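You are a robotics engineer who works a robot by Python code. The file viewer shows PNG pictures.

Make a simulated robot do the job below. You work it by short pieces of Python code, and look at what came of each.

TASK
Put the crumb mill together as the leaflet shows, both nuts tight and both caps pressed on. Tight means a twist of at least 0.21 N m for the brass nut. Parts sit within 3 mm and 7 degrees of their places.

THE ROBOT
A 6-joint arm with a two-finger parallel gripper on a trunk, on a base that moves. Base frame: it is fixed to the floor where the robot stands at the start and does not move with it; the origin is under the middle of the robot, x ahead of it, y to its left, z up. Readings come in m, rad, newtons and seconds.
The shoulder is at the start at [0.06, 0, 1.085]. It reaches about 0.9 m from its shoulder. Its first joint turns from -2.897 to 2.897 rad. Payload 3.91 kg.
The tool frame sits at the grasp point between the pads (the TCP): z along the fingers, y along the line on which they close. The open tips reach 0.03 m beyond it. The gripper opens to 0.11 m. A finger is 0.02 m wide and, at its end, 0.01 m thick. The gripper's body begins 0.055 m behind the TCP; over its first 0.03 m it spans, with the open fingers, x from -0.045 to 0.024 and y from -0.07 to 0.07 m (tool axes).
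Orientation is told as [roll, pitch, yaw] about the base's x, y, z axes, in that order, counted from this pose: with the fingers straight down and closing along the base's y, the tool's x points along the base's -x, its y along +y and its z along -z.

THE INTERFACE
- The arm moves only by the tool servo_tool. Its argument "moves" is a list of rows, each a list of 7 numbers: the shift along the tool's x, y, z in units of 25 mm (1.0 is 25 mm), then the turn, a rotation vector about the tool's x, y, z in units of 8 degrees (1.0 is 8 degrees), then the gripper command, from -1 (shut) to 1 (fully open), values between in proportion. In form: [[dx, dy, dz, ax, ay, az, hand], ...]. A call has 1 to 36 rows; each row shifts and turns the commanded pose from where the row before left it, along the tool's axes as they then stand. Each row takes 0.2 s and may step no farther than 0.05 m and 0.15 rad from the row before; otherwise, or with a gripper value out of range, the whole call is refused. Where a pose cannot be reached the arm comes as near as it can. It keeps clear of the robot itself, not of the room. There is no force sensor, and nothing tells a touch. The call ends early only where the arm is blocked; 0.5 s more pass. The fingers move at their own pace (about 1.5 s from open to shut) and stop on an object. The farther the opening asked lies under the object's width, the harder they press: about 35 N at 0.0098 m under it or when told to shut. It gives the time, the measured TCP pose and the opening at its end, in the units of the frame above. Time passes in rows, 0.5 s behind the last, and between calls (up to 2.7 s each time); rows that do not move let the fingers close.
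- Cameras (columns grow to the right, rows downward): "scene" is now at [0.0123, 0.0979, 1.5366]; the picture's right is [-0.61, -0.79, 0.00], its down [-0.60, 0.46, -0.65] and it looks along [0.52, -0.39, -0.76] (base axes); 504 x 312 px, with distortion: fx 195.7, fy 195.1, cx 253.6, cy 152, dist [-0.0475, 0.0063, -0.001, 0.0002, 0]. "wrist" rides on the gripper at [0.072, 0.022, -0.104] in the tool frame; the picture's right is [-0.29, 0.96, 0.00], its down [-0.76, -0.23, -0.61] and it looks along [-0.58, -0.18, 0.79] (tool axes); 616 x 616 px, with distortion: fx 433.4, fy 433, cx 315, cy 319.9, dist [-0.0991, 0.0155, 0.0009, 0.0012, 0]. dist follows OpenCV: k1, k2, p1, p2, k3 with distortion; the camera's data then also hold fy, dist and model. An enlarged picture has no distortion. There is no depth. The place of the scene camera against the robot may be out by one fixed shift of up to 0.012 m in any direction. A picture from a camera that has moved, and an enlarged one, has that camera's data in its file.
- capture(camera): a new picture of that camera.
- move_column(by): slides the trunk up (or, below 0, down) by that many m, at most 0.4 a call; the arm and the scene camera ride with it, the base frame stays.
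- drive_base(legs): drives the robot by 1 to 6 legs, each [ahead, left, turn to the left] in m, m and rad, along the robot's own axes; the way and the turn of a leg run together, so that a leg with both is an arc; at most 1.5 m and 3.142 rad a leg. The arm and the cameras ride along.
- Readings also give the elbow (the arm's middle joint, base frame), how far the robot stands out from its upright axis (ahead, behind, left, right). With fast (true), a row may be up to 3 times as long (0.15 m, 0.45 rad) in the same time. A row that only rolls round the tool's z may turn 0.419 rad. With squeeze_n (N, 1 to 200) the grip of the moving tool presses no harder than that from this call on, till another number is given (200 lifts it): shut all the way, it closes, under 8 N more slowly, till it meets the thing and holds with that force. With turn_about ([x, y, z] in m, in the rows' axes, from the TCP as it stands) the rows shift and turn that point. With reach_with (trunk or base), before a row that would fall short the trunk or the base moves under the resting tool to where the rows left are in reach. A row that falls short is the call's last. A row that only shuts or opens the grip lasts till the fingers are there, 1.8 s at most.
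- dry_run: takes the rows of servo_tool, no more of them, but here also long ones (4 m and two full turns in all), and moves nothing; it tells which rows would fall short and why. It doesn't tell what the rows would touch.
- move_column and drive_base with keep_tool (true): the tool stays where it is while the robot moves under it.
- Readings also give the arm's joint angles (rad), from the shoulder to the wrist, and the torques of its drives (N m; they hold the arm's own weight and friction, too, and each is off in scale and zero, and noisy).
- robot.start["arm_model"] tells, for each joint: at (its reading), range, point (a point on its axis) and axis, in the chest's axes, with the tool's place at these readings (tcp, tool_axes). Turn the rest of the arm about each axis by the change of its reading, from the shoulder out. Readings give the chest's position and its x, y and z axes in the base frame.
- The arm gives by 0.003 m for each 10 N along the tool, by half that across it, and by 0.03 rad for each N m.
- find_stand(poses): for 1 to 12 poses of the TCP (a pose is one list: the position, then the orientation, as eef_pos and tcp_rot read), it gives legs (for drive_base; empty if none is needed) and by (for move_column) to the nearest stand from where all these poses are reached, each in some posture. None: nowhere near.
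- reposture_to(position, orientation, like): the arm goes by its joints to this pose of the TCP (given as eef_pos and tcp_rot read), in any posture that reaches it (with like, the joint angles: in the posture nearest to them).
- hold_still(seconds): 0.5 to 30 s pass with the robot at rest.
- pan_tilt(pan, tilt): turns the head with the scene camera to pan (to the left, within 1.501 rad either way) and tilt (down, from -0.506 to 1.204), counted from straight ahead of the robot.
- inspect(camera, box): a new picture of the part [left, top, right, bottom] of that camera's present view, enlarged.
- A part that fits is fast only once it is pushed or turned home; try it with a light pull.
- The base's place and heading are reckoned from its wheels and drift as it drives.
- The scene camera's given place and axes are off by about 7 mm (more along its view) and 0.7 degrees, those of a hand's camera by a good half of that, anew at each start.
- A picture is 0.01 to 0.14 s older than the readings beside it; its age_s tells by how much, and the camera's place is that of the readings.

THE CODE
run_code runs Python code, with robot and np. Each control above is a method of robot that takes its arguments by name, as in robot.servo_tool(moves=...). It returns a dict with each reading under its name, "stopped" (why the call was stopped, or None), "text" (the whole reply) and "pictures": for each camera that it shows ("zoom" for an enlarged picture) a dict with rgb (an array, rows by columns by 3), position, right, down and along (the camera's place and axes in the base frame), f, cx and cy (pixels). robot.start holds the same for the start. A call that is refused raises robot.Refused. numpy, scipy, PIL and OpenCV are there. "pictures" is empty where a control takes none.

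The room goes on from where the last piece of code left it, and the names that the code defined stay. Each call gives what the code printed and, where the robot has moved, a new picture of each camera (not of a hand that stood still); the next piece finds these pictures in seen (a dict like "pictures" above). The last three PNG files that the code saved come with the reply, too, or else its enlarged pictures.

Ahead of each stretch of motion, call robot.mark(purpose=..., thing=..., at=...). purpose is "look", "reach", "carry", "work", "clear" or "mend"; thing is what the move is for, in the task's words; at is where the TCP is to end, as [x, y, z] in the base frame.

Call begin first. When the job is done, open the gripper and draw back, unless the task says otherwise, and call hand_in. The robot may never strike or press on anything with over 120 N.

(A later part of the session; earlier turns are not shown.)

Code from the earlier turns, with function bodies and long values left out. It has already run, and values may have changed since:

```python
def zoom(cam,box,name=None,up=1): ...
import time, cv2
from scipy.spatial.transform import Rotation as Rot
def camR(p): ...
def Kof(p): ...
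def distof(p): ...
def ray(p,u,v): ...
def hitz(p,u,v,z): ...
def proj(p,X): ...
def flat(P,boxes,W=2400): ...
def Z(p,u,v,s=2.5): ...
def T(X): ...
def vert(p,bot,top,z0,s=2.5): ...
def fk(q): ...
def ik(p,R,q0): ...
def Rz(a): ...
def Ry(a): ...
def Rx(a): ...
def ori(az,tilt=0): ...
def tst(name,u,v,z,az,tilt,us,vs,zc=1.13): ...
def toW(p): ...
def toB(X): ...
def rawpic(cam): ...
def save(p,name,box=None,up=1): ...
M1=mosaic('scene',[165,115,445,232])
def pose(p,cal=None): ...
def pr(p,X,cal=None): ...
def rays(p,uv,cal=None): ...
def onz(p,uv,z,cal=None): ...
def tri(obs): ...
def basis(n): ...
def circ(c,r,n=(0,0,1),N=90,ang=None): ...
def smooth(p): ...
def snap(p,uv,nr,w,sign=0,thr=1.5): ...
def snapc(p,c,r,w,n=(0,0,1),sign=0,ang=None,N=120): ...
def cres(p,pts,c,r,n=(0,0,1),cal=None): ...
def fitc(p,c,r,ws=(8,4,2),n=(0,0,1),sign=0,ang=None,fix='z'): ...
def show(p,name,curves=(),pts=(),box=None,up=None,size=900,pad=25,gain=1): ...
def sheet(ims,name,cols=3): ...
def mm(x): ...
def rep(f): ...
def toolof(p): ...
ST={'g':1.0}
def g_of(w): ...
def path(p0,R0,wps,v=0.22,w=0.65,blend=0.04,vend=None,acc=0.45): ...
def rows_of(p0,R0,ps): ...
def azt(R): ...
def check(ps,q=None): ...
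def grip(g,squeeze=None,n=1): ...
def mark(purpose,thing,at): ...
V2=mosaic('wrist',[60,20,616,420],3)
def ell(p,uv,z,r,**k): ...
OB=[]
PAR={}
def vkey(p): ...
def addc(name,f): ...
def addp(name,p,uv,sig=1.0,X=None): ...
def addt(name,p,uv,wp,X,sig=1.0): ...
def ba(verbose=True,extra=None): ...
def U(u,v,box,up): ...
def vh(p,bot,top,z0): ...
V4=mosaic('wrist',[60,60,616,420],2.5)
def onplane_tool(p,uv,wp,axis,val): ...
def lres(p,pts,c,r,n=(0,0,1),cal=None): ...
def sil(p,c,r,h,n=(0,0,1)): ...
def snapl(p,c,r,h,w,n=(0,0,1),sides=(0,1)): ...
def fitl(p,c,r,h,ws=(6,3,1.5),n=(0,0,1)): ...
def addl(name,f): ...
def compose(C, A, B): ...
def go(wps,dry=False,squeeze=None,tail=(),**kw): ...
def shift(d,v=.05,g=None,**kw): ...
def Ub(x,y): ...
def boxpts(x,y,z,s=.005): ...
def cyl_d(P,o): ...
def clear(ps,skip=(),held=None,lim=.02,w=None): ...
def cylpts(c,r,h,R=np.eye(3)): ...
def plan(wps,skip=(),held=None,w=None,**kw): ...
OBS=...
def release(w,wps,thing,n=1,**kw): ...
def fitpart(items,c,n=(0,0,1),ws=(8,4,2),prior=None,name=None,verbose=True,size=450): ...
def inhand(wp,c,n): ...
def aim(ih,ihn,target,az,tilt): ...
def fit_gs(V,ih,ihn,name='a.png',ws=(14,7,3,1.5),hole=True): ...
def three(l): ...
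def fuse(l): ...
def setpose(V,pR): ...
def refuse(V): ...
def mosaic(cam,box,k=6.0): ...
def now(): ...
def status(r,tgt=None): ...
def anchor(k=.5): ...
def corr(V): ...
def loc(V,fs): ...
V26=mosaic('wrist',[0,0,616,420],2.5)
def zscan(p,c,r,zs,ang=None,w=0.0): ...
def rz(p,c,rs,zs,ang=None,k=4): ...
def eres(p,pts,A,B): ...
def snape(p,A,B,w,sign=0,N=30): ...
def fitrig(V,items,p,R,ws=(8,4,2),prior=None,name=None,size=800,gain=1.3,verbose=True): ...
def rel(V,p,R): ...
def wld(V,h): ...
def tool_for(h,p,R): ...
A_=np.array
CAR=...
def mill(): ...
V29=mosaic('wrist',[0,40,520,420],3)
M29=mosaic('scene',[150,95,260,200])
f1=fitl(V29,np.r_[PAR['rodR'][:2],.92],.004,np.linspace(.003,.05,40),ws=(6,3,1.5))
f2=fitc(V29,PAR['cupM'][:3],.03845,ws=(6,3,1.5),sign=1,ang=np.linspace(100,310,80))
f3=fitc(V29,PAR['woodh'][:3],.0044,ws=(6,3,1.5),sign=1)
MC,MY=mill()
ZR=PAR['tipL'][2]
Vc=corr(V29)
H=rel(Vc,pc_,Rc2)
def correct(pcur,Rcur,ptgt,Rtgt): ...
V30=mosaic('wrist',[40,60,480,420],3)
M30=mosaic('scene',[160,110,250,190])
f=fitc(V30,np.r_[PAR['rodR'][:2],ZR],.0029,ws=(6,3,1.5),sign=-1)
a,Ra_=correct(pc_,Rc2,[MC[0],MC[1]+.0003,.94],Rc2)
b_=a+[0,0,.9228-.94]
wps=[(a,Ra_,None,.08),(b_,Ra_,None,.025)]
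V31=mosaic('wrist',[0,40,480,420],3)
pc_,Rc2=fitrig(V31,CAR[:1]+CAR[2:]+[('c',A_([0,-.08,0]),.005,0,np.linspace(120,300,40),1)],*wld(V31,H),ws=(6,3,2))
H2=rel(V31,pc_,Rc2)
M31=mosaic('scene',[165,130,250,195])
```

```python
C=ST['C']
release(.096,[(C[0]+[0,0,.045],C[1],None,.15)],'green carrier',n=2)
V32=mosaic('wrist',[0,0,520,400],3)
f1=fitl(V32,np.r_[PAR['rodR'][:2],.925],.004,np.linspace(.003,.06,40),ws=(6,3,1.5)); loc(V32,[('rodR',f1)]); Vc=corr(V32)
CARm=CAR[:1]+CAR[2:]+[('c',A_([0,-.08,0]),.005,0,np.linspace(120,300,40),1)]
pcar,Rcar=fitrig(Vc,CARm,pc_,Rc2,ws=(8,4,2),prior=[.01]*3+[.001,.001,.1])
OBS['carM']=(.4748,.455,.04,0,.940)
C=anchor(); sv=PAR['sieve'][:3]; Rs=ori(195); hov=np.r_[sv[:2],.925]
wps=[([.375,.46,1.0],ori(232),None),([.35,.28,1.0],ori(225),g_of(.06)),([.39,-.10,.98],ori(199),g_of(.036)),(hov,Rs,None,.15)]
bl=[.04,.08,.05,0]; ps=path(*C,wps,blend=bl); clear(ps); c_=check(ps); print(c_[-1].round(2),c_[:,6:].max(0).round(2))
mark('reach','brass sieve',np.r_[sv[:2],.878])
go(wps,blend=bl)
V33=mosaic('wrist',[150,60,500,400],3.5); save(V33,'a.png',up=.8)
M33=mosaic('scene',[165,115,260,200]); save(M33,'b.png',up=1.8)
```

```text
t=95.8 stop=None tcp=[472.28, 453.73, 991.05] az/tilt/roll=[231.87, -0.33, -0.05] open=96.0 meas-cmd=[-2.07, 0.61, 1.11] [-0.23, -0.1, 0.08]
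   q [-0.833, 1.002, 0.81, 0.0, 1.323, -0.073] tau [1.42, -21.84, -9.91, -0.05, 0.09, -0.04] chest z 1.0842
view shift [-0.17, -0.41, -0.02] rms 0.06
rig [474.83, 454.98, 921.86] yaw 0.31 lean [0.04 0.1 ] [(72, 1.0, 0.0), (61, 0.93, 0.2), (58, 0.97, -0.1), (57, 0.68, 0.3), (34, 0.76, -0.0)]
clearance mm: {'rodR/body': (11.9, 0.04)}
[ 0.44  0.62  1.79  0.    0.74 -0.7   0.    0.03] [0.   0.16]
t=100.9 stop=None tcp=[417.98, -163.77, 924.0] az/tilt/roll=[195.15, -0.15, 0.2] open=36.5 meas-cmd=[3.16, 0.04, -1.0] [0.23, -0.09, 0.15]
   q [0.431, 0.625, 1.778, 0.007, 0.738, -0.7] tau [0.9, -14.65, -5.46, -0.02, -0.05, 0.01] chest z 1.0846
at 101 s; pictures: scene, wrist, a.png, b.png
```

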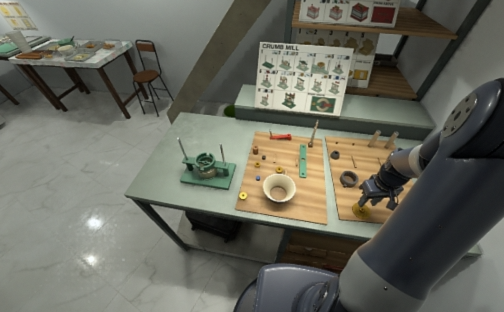

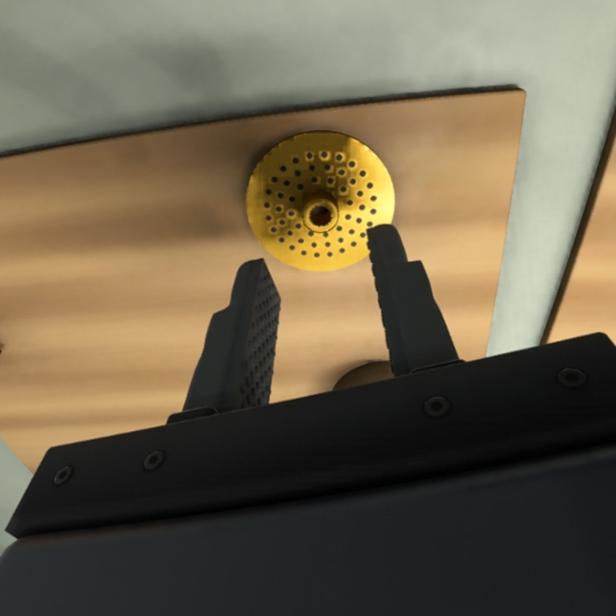

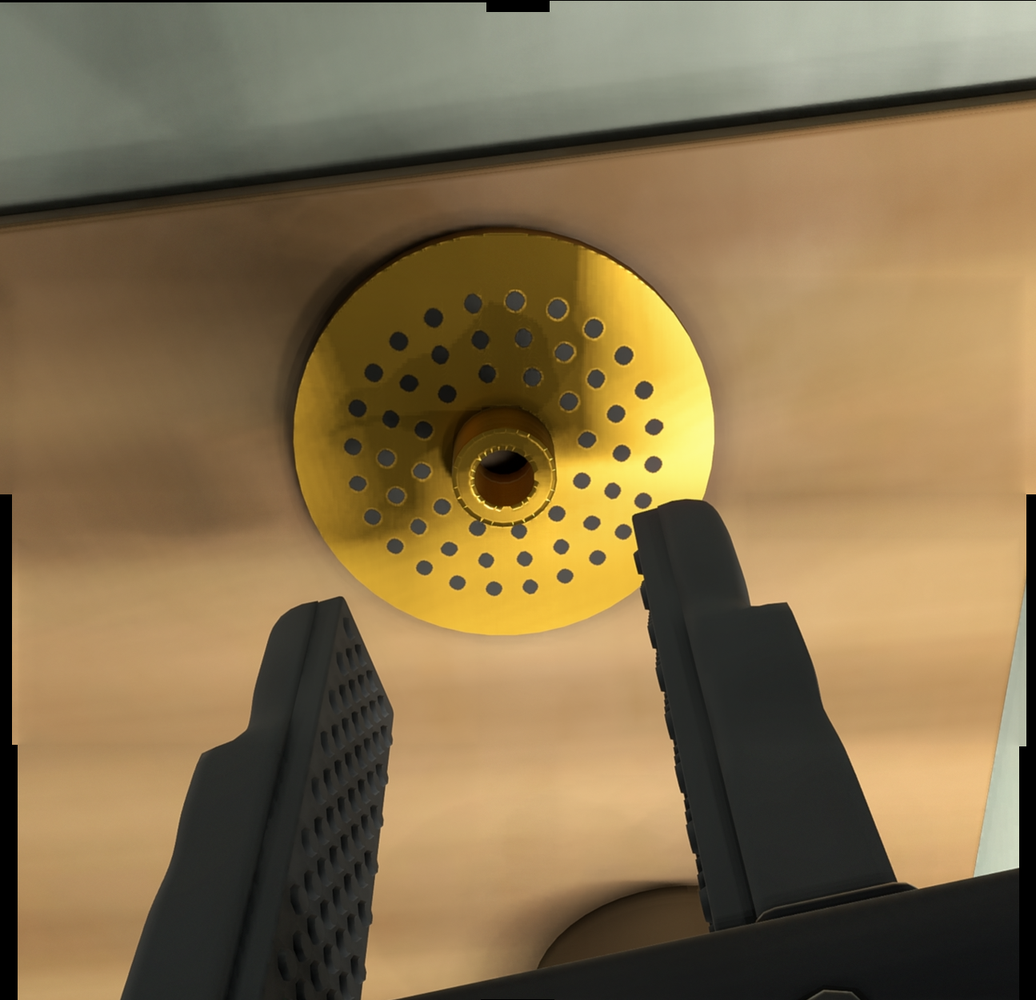

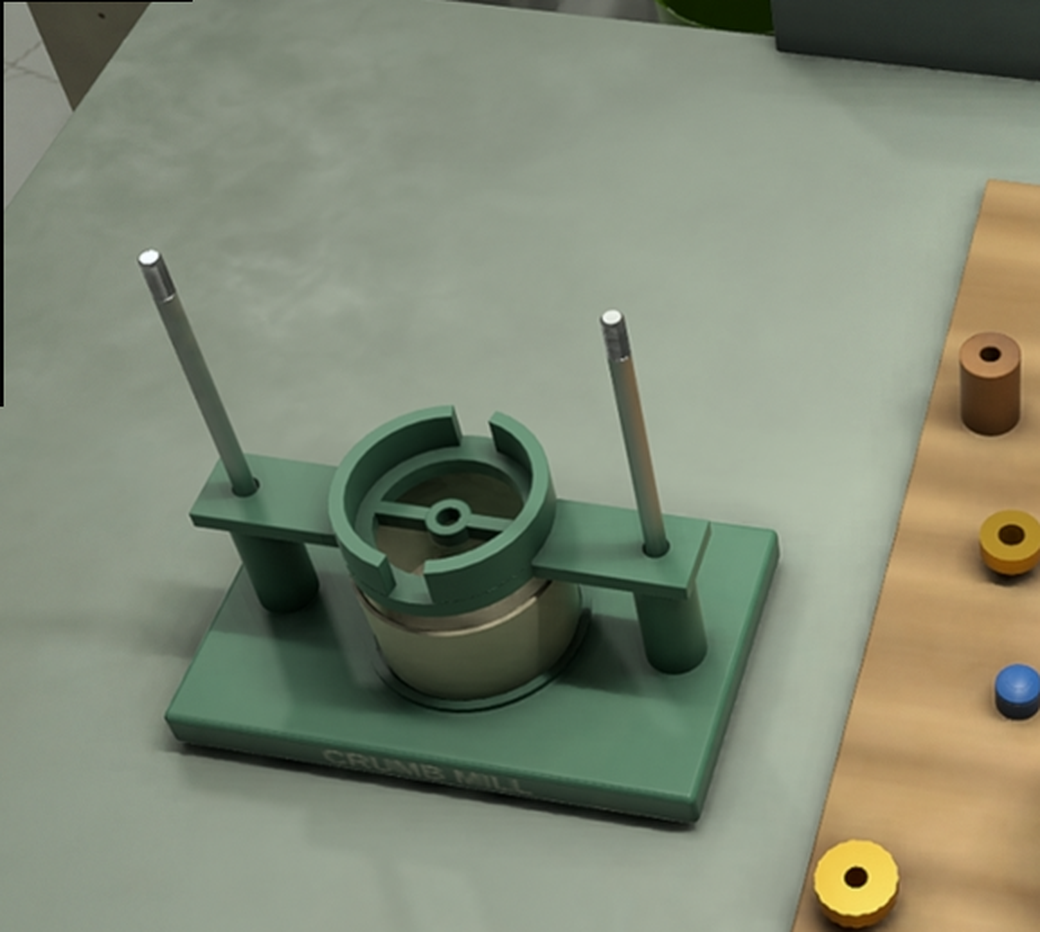

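```python
f=fitc(V33,sv,.0331,ws=(8,4,2),ang=np.r_[np.linspace(-110,60,70),np.linspace(130,250,50)]); print(rep(f)); addc('sieve',f)
addp('c1',V33,(0,0)); OB.pop()
ba(['sieve','rodL','rodR']); sv=PAR['sieve'][:3].copy(); Vc=corr(V33)
print(rz(Vc,sv,np.arange(.004,.0095,.0001),np.arange(.843,.862,.0002),k=6))
fh=fitc(Vc,np.r_[sv[:2],.8562],.0045,ws=(4,2),sign=1); print(rep(fh))
B,X=vh(Vc,pr(Vc,sv)[0],pr(Vc,fh['c'])[0],sv[2]); print(mm(X))
fb=fitc(Vc,sv-[0,0,.003],.0331,ws=(2,1.5),ang=np.linspace(140,215,40),sign=1); print('bottom edge',rep(fb),rz(Vc,sv,np.arange(.0329,.0333,.0002),np.arange(.84,.85,.0002),ang=np.linspace(150,205,40),k=3))
def dots(V,c,n=(0,0,1),rr=(.011,.027)):
    g=cv2.cvtColor(V['rgb'],cv2.COLOR_RGB2HSV).astype(float); rgb=V['rgb'].astype(float)
    m=((rgb[...,2]+4)/(rgb[...,0]+4)>.62).astype('u1'); k,lab,st,cen=cv2.connectedComponentsWithStats(m)
    s=V['f']/np.linalg.norm(c-V['position']); out=[]
    for i in range(1,k):
        if .35<st[i,4]/(np.pi*(.0015*s)**2)<1.6:
            o,d=rays(V,cen[i]); X=o+d[0]*((c-o)@n)/(d[0]@n)
            if rr[0]<np.linalg.norm(X-c)<rr[1]: out.append((cen[i],X))
    return out
dd=dots(Vc,sv,np.array([0,0,1.])); print(len(dd),np.sort([np.linalg.norm(x-sv)*1000 for _,x in dd]).round(2))
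```

```text
c=[414.84, -163.38, 847.98] d=66.46 frac=0.92 rms=0.22
scene [3.45, 1.47, 2.9, 3.66, -0.94, 10.49] +- [0.64, 0.75, 0.49, 0.94, 0.72, 0.52]
wrist [-1.36, -2.15, -6.12, -0.68, -6.88, 1.62] +- [0.16, 0.18, 0.51, 0.59, 0.64, 0.66]
sieve [414.72, -163.71, 848.17, 33.12] +- [0.32, 0.22, 0.67, 0.12] [0.2, 0.2, 0.2]
rodR [475.56, 374.86, 3.94] +- [0.27, 0.17, 0.01] [0.3, 0.1, 0.1, 0.1, 0.1, 0.1, 0.2, 0.1]
rodL [474.04, 534.93, 3.94] +- [0.28, 0.23, 0.02] [0.2, 0.3, 0.3, 0.2, 0.3, 0.1]
view shifts (sigma): [0.2, 0.5, 1.0, 1.7, 0.1, 0.5, 0.3, 1.0, 0.3, 1.3, 0.3, 0.2, 1.1, 1.2, 1.0, 0.6, 1.1, 1.5, 0.1, 1.0, 0.6] bad: []
[(np.float64(9.0), np.float64(857.2), 15.0), (np.float64(9.2), np.float64(857.0), 15.0), (np.float64(9.2), np.float64(857.2), 15.0), (np.float64(9.2), np.float64(857.4), 15.0), (np.float64(9.4), np.float64(857.2), 15.0), (np.float64(9.4), np.float64(857.4), 15.0)]
c=[415.21, -163.73, 856.2] d=9.23 frac=0.86 rms=0.31
[414.72, -163.73, 857.31]
bottom edge c=[414.89, -163.9, 845.17] d=66.74 frac=0.57 rms=0.25 [(np.float64(65.8), np.float64(847.2), 15.0), (np.float64(65.8), np.float64(847.4), 15.0), (np.float64(66.2), np.float64(848.0), 15.0)]
54 [13.16 13.18 13.19 13.23 13.24 13.32 13.33 13.36 13.37 13.37 13.38 13.5  18.43 18.55 18.55 18.55 18.56 18.56 18.59 18.64 18.65 18.67 18.68 18.69 18.71 18.71 18.74 18.78 18.79 18.8  23.76 23.77 23.78
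 23.79 23.82 23.85 23.86 23.86 23.86 23.9  23.9  23.91 23.91 23.95 23.95 23.95 23.98 24.01 24.03 24.03 24.06 24.08 24.08 24.1 ]
at 101 s; pictures: none, as the robot has not moved
```

```python
C=anchor(); ST['C']=(toolof(Vc)[0],C[1])
tg=np.r_[sv[:2],.8793]
go([(tg+[0,0,.018],Rs,g_of(.03),.08),(tg,Rs,None,.04)],blend=.008)
V34=mosaic('wrist',[200,130,450,380],3.5)
f=fitc(V34,sv,.03312,ws=(8,4,2),ang=np.r_[np.linspace(-20,50,30),np.linspace(130,230,60)],fix='r'); print(rep(f)); p,R=now(); ihs=R.T@(f['c']-p); print('disc top in tool',mm(ihs))
if np.linalg.norm(ihs[:2])<.003 and .0295<ihs[2]<.0335:
    grip(g_of(.0105),squeeze=18)
V35=mosaic('wrist',[200,130,450,380],3.5); save(V35,'a.png')
```

```text
t=102.5 stop=None tcp=[413.01, -161.88, 880.97] az/tilt/roll=[194.83, 0.03, -0.02] open=30.4 meas-cmd=[-1.71, 1.82, 1.67] [-0.03, 0.02, -0.17]
   q [0.431, 0.723, 1.803, 0.002, 0.616, -0.691] tau [1.79, -13.44, -4.06, -0.29, -0.04, -0.04] chest z 1.0847
c=[414.18, -163.77, 848.22] d=66.24 frac=0.89 rms=0.31
disc top in tool [-0.67, -2.11, 32.75]
t=103.7 stop=None tcp=[413.3, -161.93, 880.96] az/tilt/roll=[194.84, 0.09, -0.02] open=15.2 meas-cmd=[-1.42, 1.77, 1.66] [-0.05, 0.08, -0.16]
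   q [0.429, 0.724, 1.801, 0.0, 0.618, -0.688] tau [0.57, -13.63, -4.41, 0.13, -0.36, 0.0] chest z 1.0847
at 104 s; pictures: scene, wrist, a.png
```

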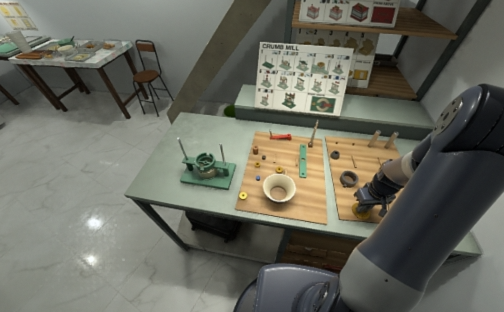

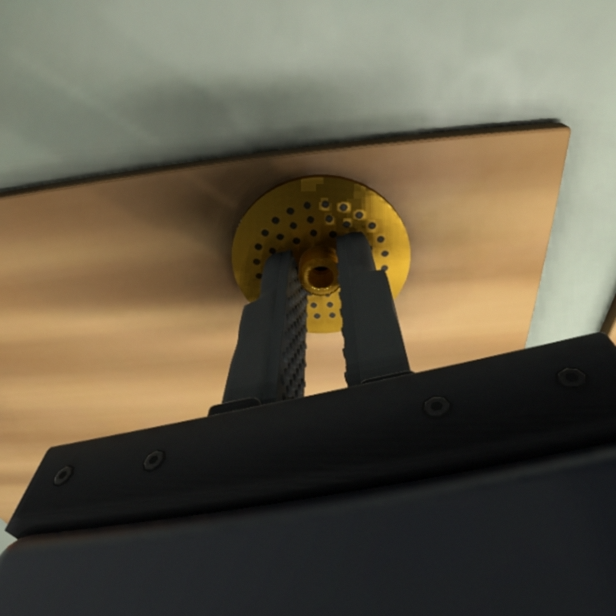

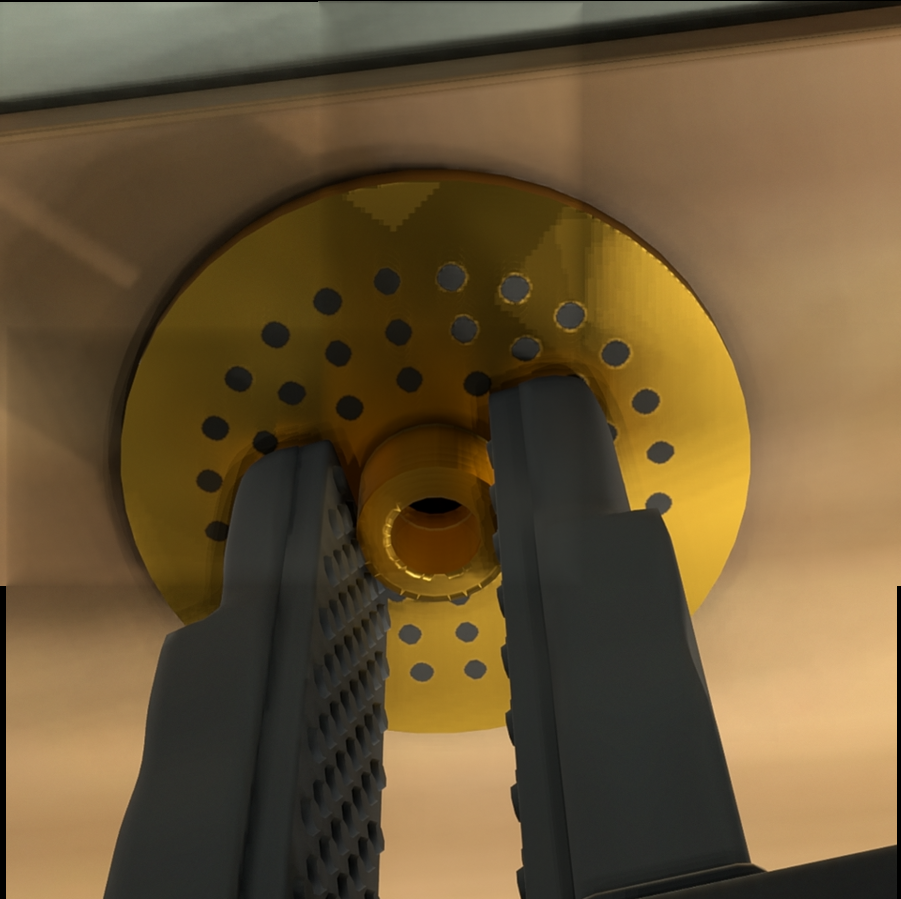

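```python
SV=[('c',A_([0,0,0.]),.03312,0,np.r_[np.linspace(-10,5,8),np.linspace(100,150,30),np.linspace(215,270,30)]),('c',A_([0,0,.0091]),.0046,1,None,1)]
p,R=now(); ps_,Rs_=fitrig(V35,SV,p+R@[-.0007,-.0004,.0327],Rz(azt(R)[0]-180),ws=(8,4,2),prior=[.01]*3+[.05,.05,.0001]); H=rel(V35,ps_,Rs_); print(mm(H[0]))
C=anchor(); held=cylpts(H[0],.033,.003)
Rm=ori(232); ph=np.r_[pcar[:2],.951]-Rm@H[0]; pd=np.r_[pcar[:2],.925]-Rm@H[0]
wps=[(C[0]+[0,0,.02],C[1],None,.08),(C[0]+[0,0,.10],C[1],None),([.37,.12,1.01],ori(212),None),([.35,.38,1.01],ori(229),None),([.40,.457,1.005],Rm,None,.16),(ph+[0,0,.014],Rm,None,.12),(ph,Rm,None,.06)]
bl=[.002,.05,.08,.06,.03,.007,0]; ps=path(*C,wps,blend=bl); clear(ps,held=held); c_=check(ps); print(c_[-1].round(2),c_[:,6:].max(0).round(2))
mark('carry','brass sieve',pd)
go(wps,blend=bl)
V36=mosaic('wrist',[0,40,480,400],3.5); save(V36,'a.png',up=.8)
M36=mosaic('scene',[165,130,250,195]); save(M36,'c.png',up=2)
```

```text
rig [413.98, -162.08, 848.36] yaw 14.84 lean [0.13 0.01] [(62, 0.98, -0.0), (60, 0.95, -0.1)]
[-0.68, -0.3, 32.6]
clearance mm: {'carM/held': (8.0, 0.98), 'table/held': (11.9, 0.0), 'carM/finger': (13.6, 0.98), 'rodR/body': (14.9, 0.92), 'table/finger': (17.5, 0.0)}
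[-0.83  1.03  0.79  0.    1.33 -0.08  0.    0.02] [0.   0.14]
t=109.5 stop=None tcp=[474.43, 453.16, 982.77] az/tilt/roll=[231.84, -0.05, -0.05] open=15.2 meas-cmd=[0.27, -1.47, -0.83] [0.0, -0.07, -0.16]
   q [-0.831, 1.019, 0.801, 0.0, 1.319, -0.075] tau [1.06, -22.54, -9.33, 0.02, -0.05, -0.01] chest z 1.0854
at 110 s; pictures: scene, wrist, a.png, c.png
```

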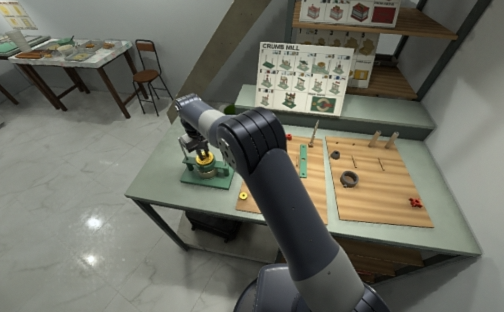

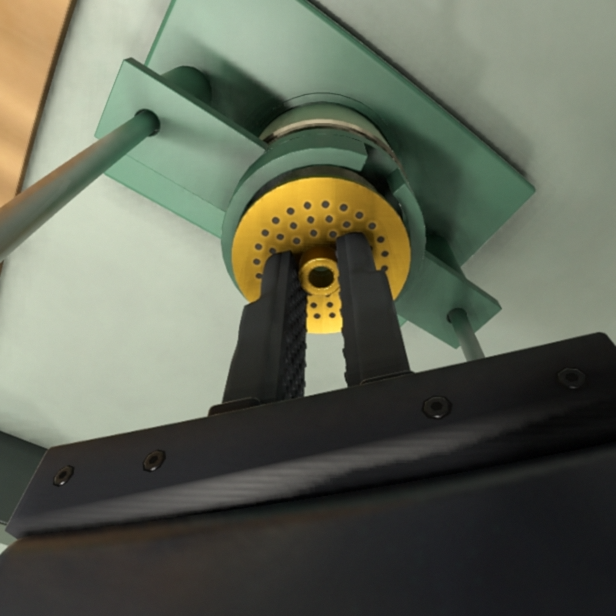

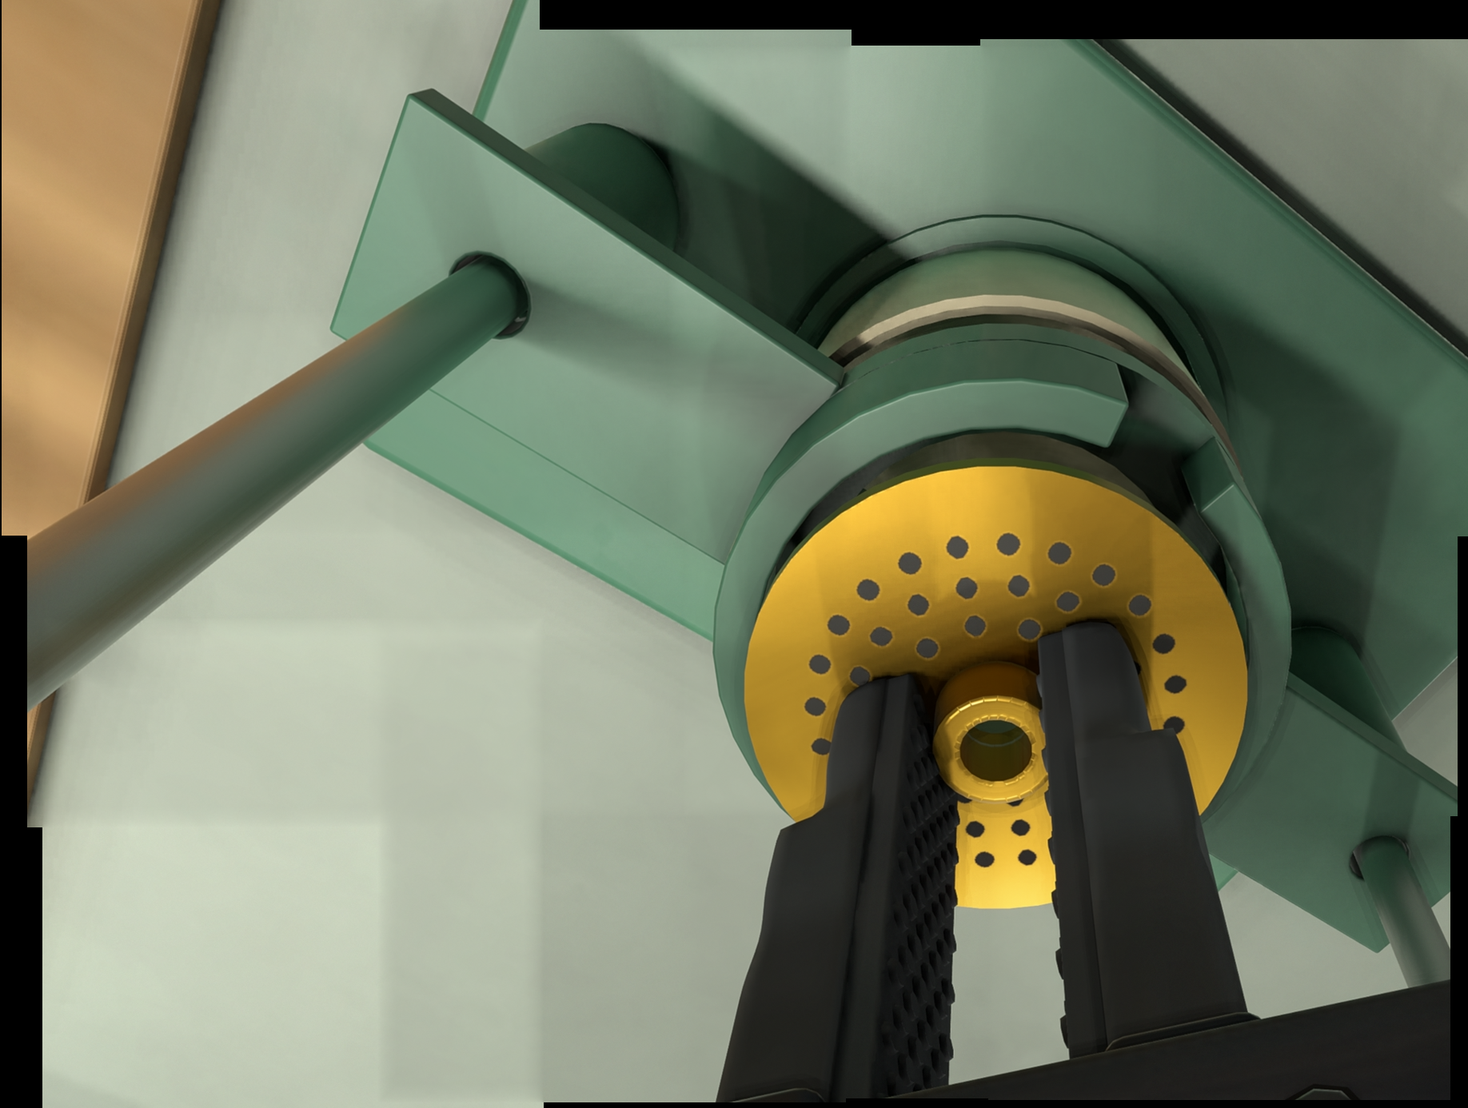

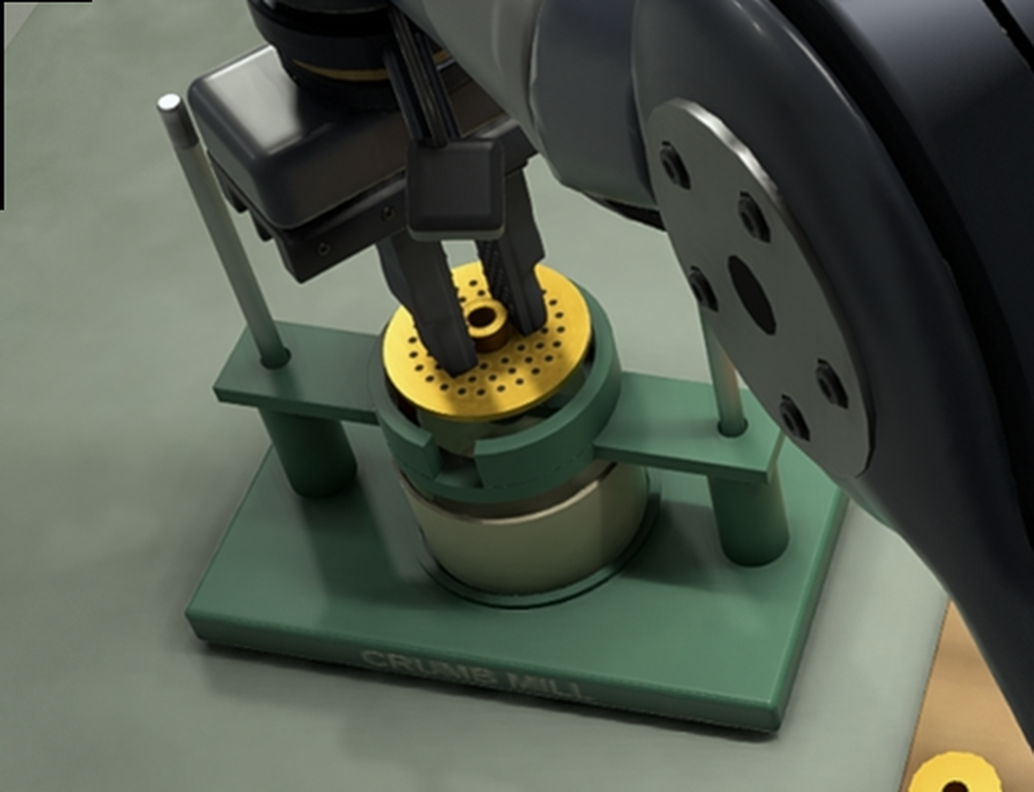

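```python
CART=[('c',A_([0,0,.0176]),.0342,0,np.r_[np.linspace(200,275,40)]),('c',A_([0,0,.0176]),.03985,0,np.r_[np.linspace(115,160,20),np.linspace(200,255,25),np.linspace(285,320,20)]),('c',A_([0,-.08,0]),.005,0,np.linspace(70,260,40),1),('c',A_([0,.08,0]),.005,0,np.linspace(170,330,40),1)]
def fit_car(V,name=None,items=None): return fitrig(V,CART if items is None else items,pcar,Rcar,ws=(8,4,2),prior=[.002]*3+[.0005,.0005,.002],name=name)
pk,Rk=fit_car(V36,'a.png')
ps_,Rs_=fitrig(V36,SV,*wld(V36,H),ws=(6,3,2),prior=[.01]*3+[.05,.05,.0001],name='b.png'); H=rel(V36,ps_,Rs_); print(mm(H[0]),'offset',mm(ps_-pk))
```

```text
rig [474.62, 454.32, 922.15] yaw 0.39 lean [0.04 0.12] [(24, 0.75, 0.3), (65, 0.71, -0.0), (33, 0.85, 0.2), (35, 0.89, 0.2)]
rig [475.18, 453.58, 950.07] yaw 51.85 lean [-0.11 -0.03] [(64, 0.95, 0.0), (72, 1.0, -0.1)]
[-0.76, -0.3, 32.7] offset [0.57, -0.74, 27.92]
at 110 s; pictures: a.png, b.png
```

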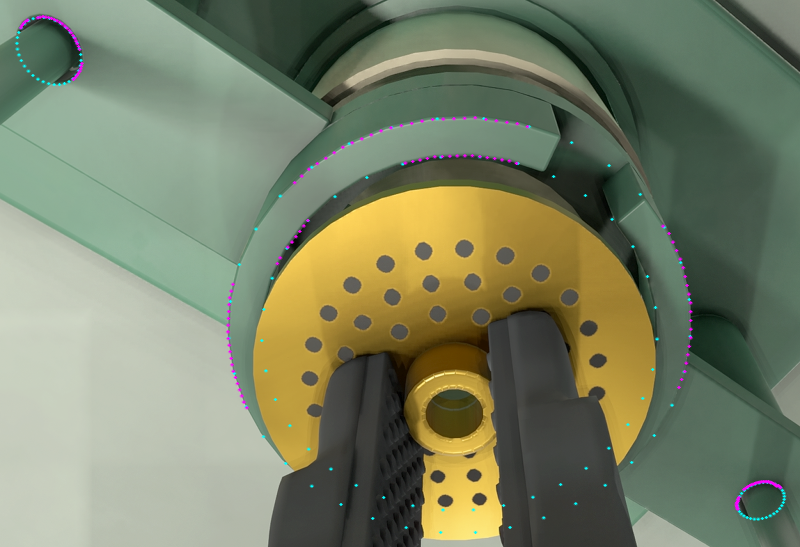

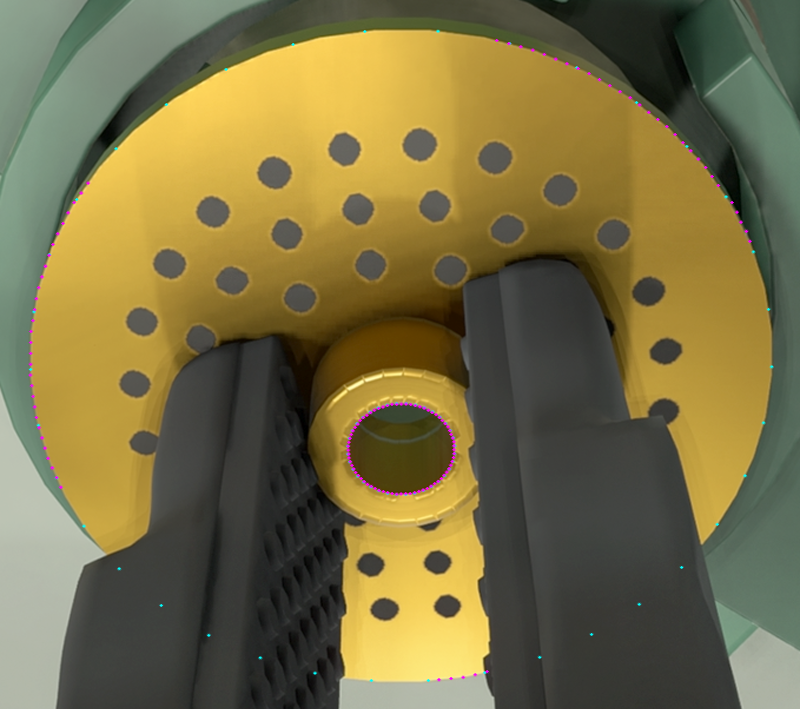

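```python
e=ps_-pk
shift([-.7*e[0],-.7*e[1],.0218-e[2]],v=.025)
V37=mosaic('wrist',[90,70,500,350],3)
pk,Rk=fit_car(V37); ps_,Rs_=fitrig(V37,SV,*wld(V37,H),ws=(6,3,2),prior=[.01]*3+[.05,.05,.0001]); H=rel(V37,ps_,Rs_); e=ps_-pk; print(mm(H[0]),'offset',mm(e))
if np.linalg.norm(e[:2])<.0008:
    shift([-.6*e[0],-.6*e[1],.0032-e[2]],v=.025)
    V38=mosaic('wrist',[60,70,520,360],3); save(V38,'a.png',up=.8)
    pk,Rk=fit_car(V38); ps_,Rs_=fitrig(V38,SV[1:]+[('c',A_([0,0,0.]),.03312,0,np.r_[np.linspace(-10,5,8),np.linspace(100,130,30),np.linspace(240,270,30)])],*wld(V38,H),ws=(4,2),prior=[.002]*3+[.05,.05,.0001]); e=ps_-pk; print(mm(rel(V38,ps_,Rs_)[0]),'offset',mm(e))
```

```text
t=110.3 stop=None tcp=[473.3, 453.61, 976.1] az/tilt/roll=[231.83, 0.07, -0.01] open=15.2 meas-cmd=[-0.47, -1.54, -1.37] [-0.06, 0.03, -0.17]
   q [-0.833, 1.026, 0.81, 0.0, 1.306, -0.072] tau [0.57, -22.99, -9.19, 0.03, -0.09, 0.04] chest z 1.0854
rig [474.48, 454.75, 921.85] yaw 0.40 lean [0.04 0.11] [(35, 0.71, 0.4), (64, 0.81, -0.0), (37, 0.95, 0.2), (37, 0.92, 0.2)]
rig [473.96, 453.96, 943.48] yaw 51.84 lean [ 0.02 -0.02] [(63, 0.98, 0.0), (72, 1.0, -0.1)]
[-0.72, -0.29, 32.62] offset [-0.52, -0.79, 21.63]
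at 110 s; pictures: scene, wrist, 509_zoom.png, 510_zoom.png, 511_zoom.png
```

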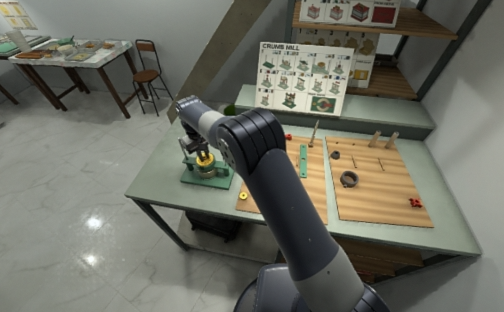

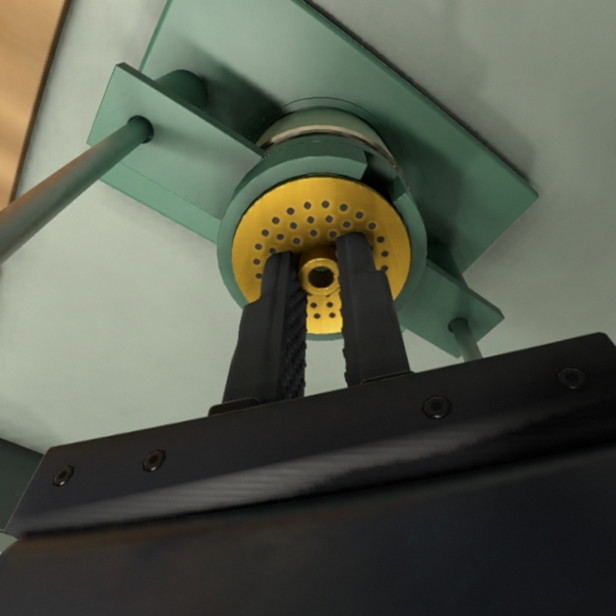

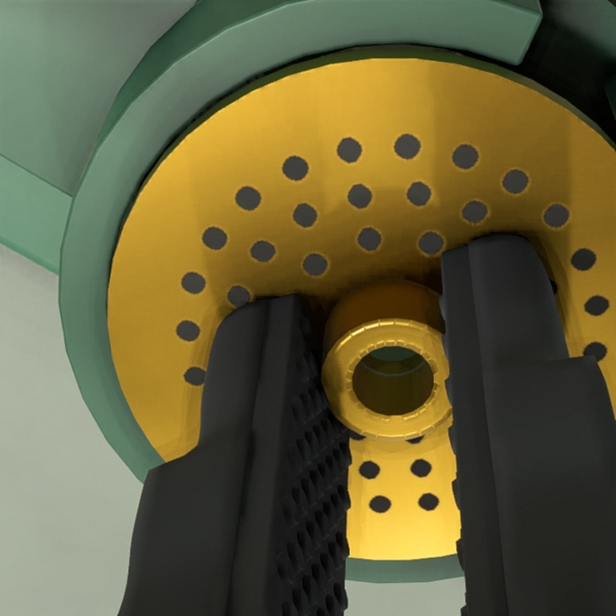

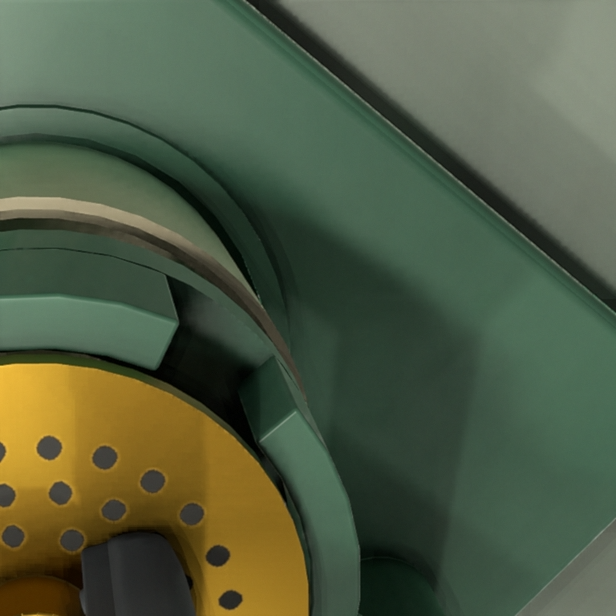

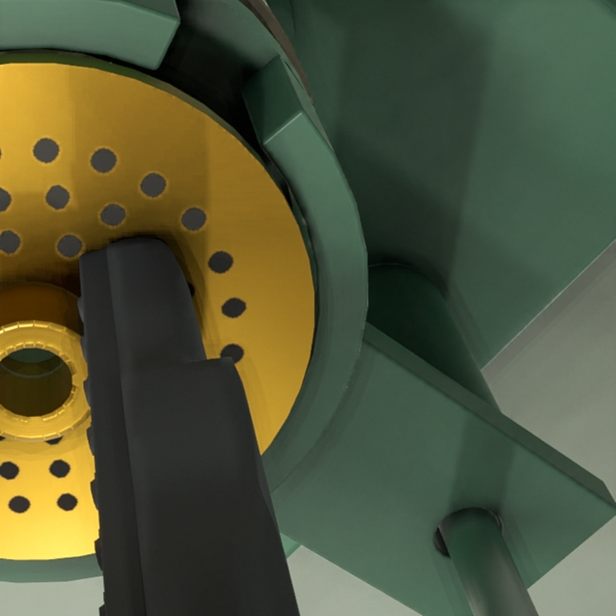

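```python
C=ST['C']; d=np.r_[-.9*e[:2],0]
go([(C[0]+d+[0,0,-.0002],C[1],None,.005),(C[0]+d+[0,0,-.006],C[1],None,.015)],blend=.0003)
SV2=SV[1:]+[('c',A_([0,0,0.]),.03312,0,np.r_[np.linspace(-10,5,8),np.linspace(100,130,30),np.linspace(240,270,30)])]
CART2=[('c',A_([0,0,.0176]),.0342,0,np.r_[np.linspace(200,275,40)])]+CART[1:]
V38=mosaic('wrist',[60,70,520,360],3)
pk,Rk=fit_car(V38); ps_,Rs_=fitrig(V38,SV2,*wld(V38,H),ws=(4,2),prior=[.002]*3+[.05,.05,.0001]); e=ps_-pk; H2=rel(V38,ps_,Rs_); print(mm(H2[0]),'offset',mm(e))
if np.linalg.norm(H2[0]-H[0])<.0007 and e[2]<.0175:
    shift([-.7*e[0],-.7*e[1],.0030-e[2]],v=.025)
    V38=mosaic('wrist',[60,70,520,360],3)
    pk,Rk=fit_car(V38); ps_,Rs_=fitrig(V38,SV2,*wld(V38,H),ws=(4,2),prior=[.002]*3+[.05,.05,.0001]); e=ps_-pk; print(mm(rel(V38,ps_,Rs_)[0]),'offset',mm(e))
save(V38,'a.png',up=.8)
```

```text
t=111.2 stop=None tcp=[474.03, 453.99, 969.33] az/tilt/roll=[231.82, -0.01, -0.07] open=15.2 meas-cmd=[-0.21, -1.87, -2.15] [-0.03, -0.06, -0.18]
   q [-0.833, 1.037, 0.81, 0.0, 1.293, -0.073] tau [1.11, -23.1, -9.05, 0.03, -0.07, -0.03] chest z 1.0854
rig [474.76, 454.36, 922.04] yaw 0.34 lean [0.05 0.11] [(34, 0.76, -0.6), (63, 0.78, 0.2), (33, 1.0, 0.2), (23, 0.7, 0.2)]
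rig [474.74, 454.33, 936.76] yaw 51.83 lean [-0.22 -0.05] [(72, 1.0, -0.1), (65, 0.97, 0.0)]
[-0.7, -0.3, 32.57] offset [-0.02, -0.03, 14.72]
t=112.1 stop=None tcp=[474.06, 454.82, 959.19] az/tilt/roll=[231.85, 0.03, -0.04] open=15.2 meas-cmd=[-0.2, -1.06, -0.57] [-0.05, -0.01, -0.15]
   q [-0.833, 1.051, 0.819, 0.0, 1.271, -0.072] tau [0.89, -22.58, -9.19, -0.01, -0.11, 0.0] chest z 1.0854
rig [474.74, 454.9, 922.53] yaw 0.42 lean [0.04 0.12] [(40, 0.82, 0.1), (62, 0.69, -0.1), (33, 0.94, 0.2), (36, 0.86, 0.2)]
rig [474.73, 455.16, 926.63] yaw 51.85 lean [-0.06 -0.  ] [(72, 1.0, -0.1), (56, 0.96, -0.0)]
[-0.7, -0.3, 32.56] offset [-0.01, 0.26, 4.1]
at 112 s; pictures: scene, wrist, a.png
```

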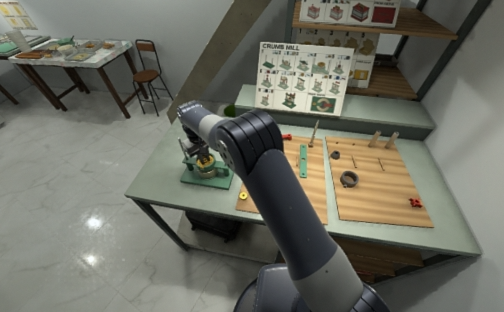

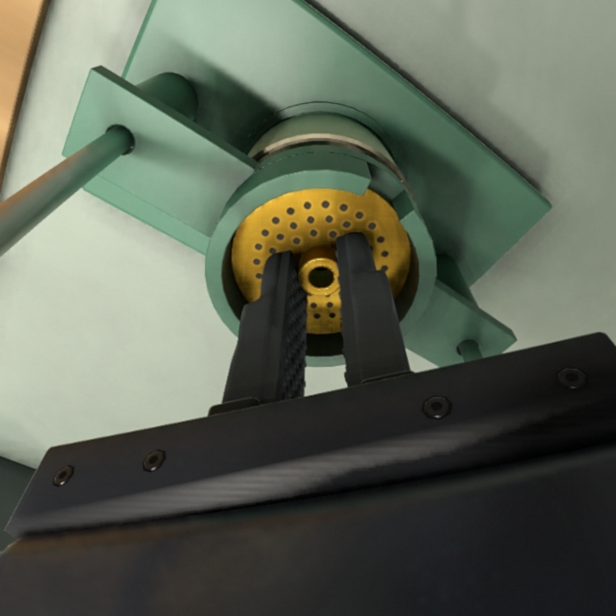

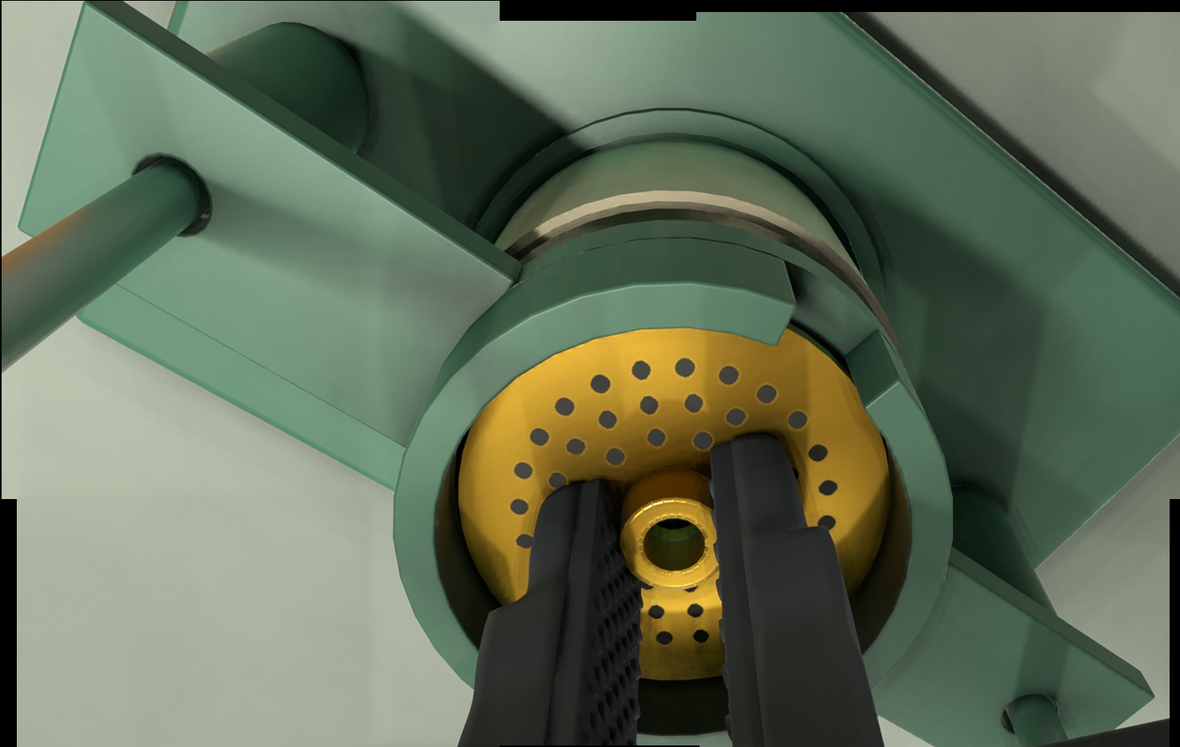

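```python
C=ST['C']
release(.026,[(C[0]+[0,0,.035],C[1],None,.1)],'brass sieve',n=1)
V39=mosaic('wrist',[60,40,520,360],3)
pk,Rk=fit_car(V39); ps_,Rs_=fitrig(V39,SV2,pk+[0,0,.003],Rs_,ws=(6,3,2),prior=[.002]*3+[.05,.05,.0001]); print('sieve offset',mm(ps_-pk))
rc=PAR['ringO'][:3]
for a in([(M1,(1097,433)),(V2,(1412/.8,134/.8))],[(V26,(1561,510)),(V4,(1385,280))]):
    X,e=tri([(corr(p),uv) for p,uv in a]); print(mm(X),e,mm(np.linalg.norm((X-rc)[:2])),np.degrees(np.arctan2(*(X-rc)[1::-1])))
sheet([show(V2,None,box=[1640,80,1830,270],size=500),show(V26,None,box=[1470,420,1650,600],size=500),show(V39,None,[circ(ps_,.033)],size=500)],'a.png')
```

```text
t=113.5 stop=None tcp=[474.52, 454.71, 993.7] az/tilt/roll=[231.84, 0.01, -0.01] open=26.1 meas-cmd=[0.27, -1.17, -1.06] [-0.02, -0.0, -0.16]
   q [-0.833, 1.012, 0.782, 0.0, 1.346, -0.073] tau [0.62, -21.59, -9.61, 0.03, 0.14, 0.03] chest z 1.0854
rig [474.62, 454.98, 923.57] yaw 0.39 lean [0.04 0.12] [(38, 0.92, 0.1), (64, 0.89, -0.0), (33, 0.94, 0.2), (38, 0.89, 0.2)]
rig [474.72, 455.0, 925.8] yaw 51.85 lean [-0.01 -0.04] [(69, 1.0, -0.1), (66, 0.94, -0.0)]
sieve offset [0.11, 0.02, 2.24]
[511.7, -110.99, 858.2] [np.float64(0.06), np.float64(0.06)] 36.66 151.95479171776626
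[575.46, -146.63, 859.37] [np.float64(0.7), np.float64(0.7)] 36.39 -30.363332823534996
at 114 s; pictures: scene, wrist, a.png
```

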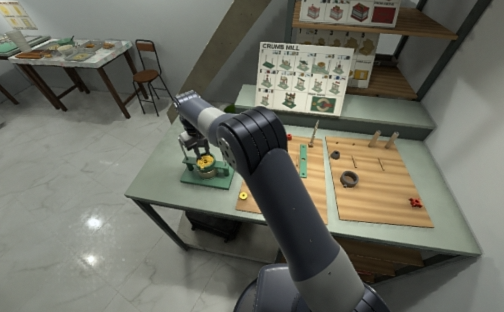

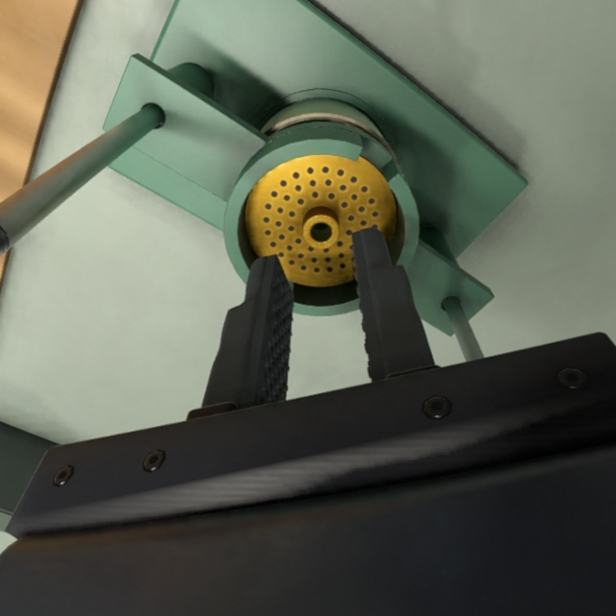

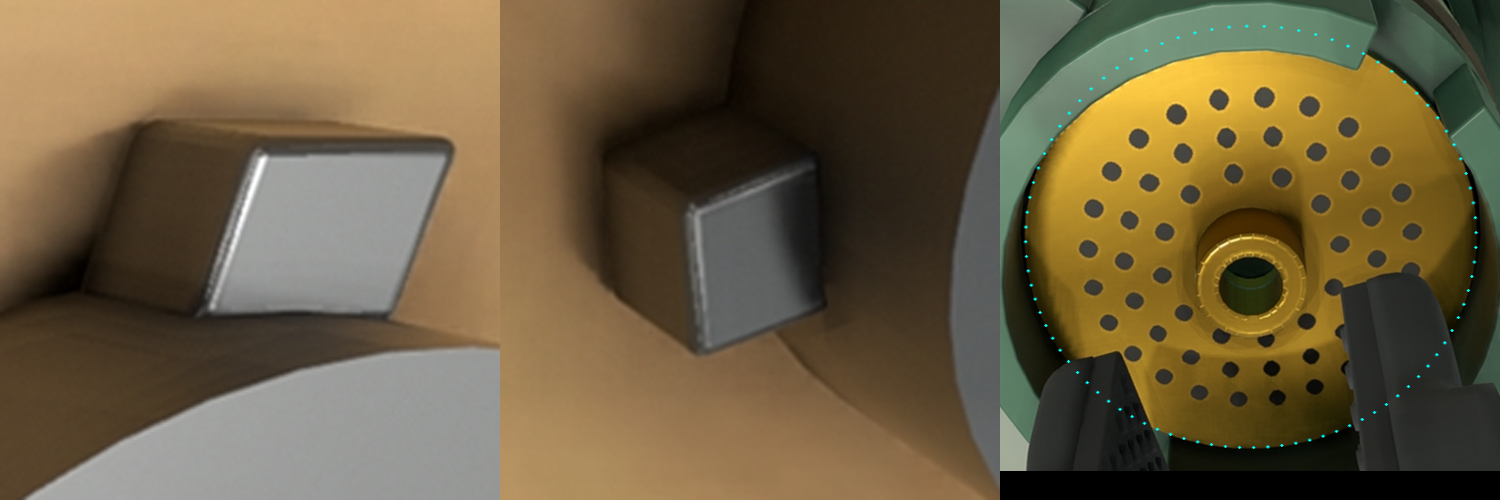

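```python
def anchor(k=.5,kp=.6):
    p,R=now(); C=ST['C']; ST['C']=(C[0]+kp*(p-C[0]),Rot.from_rotvec(k*Rot.from_matrix(R@C[1].T).as_rotvec()).as_matrix()@C[1]); return ST['C']
C=anchor(); Rr=ori(202.5); hov=np.r_[rc[:2],.935]
wps=[([.385,.46,1.005],ori(232),None),([.36,.28,1.0],ori(225),g_of(.06)),([.51,-.08,.98],ori(205),g_of(.088)),(hov,Rr,None,.15)]
bl=[.04,.08,.05,0]; ps=path(*C,wps,blend=bl); clear(ps); c_=check(ps); print(c_[-1].round(2),c_[:,6:].max(0).round(2))
mark('reach','grey grinding ring',np.r_[rc[:2],.8925])
go(wps,blend=bl)
V40=mosaic('wrist',[150,80,500,400],3.5); save(V40,'a.png',up=.8)
f=fitc(V40,rc,.03307,ws=(8,4,2)); print(rep(f))
```

```text
clearance mm: {'rodR/body': (14.3, 0.04)}
[ 0.26  0.81  1.38  0.    0.96 -0.65  0.    0.02] [0.   0.16]
t=118.7 stop=None tcp=[547.4, -126.89, 934.75] az/tilt/roll=[202.47, 0.12, 0.13] open=87.9 meas-cmd=[3.34, 1.35, -0.25] [0.07, 0.16, -0.03]
   q [0.255, 0.813, 1.368, 0.002, 0.963, -0.648] tau [0.67, -18.01, -7.55, -0.03, 0.09, 0.03] chest z 1.085
c=[545.07, -127.76, 874.44] d=66.35 frac=1.00 rms=0.23
at 119 s; pictures: scene, wrist, a.png
```

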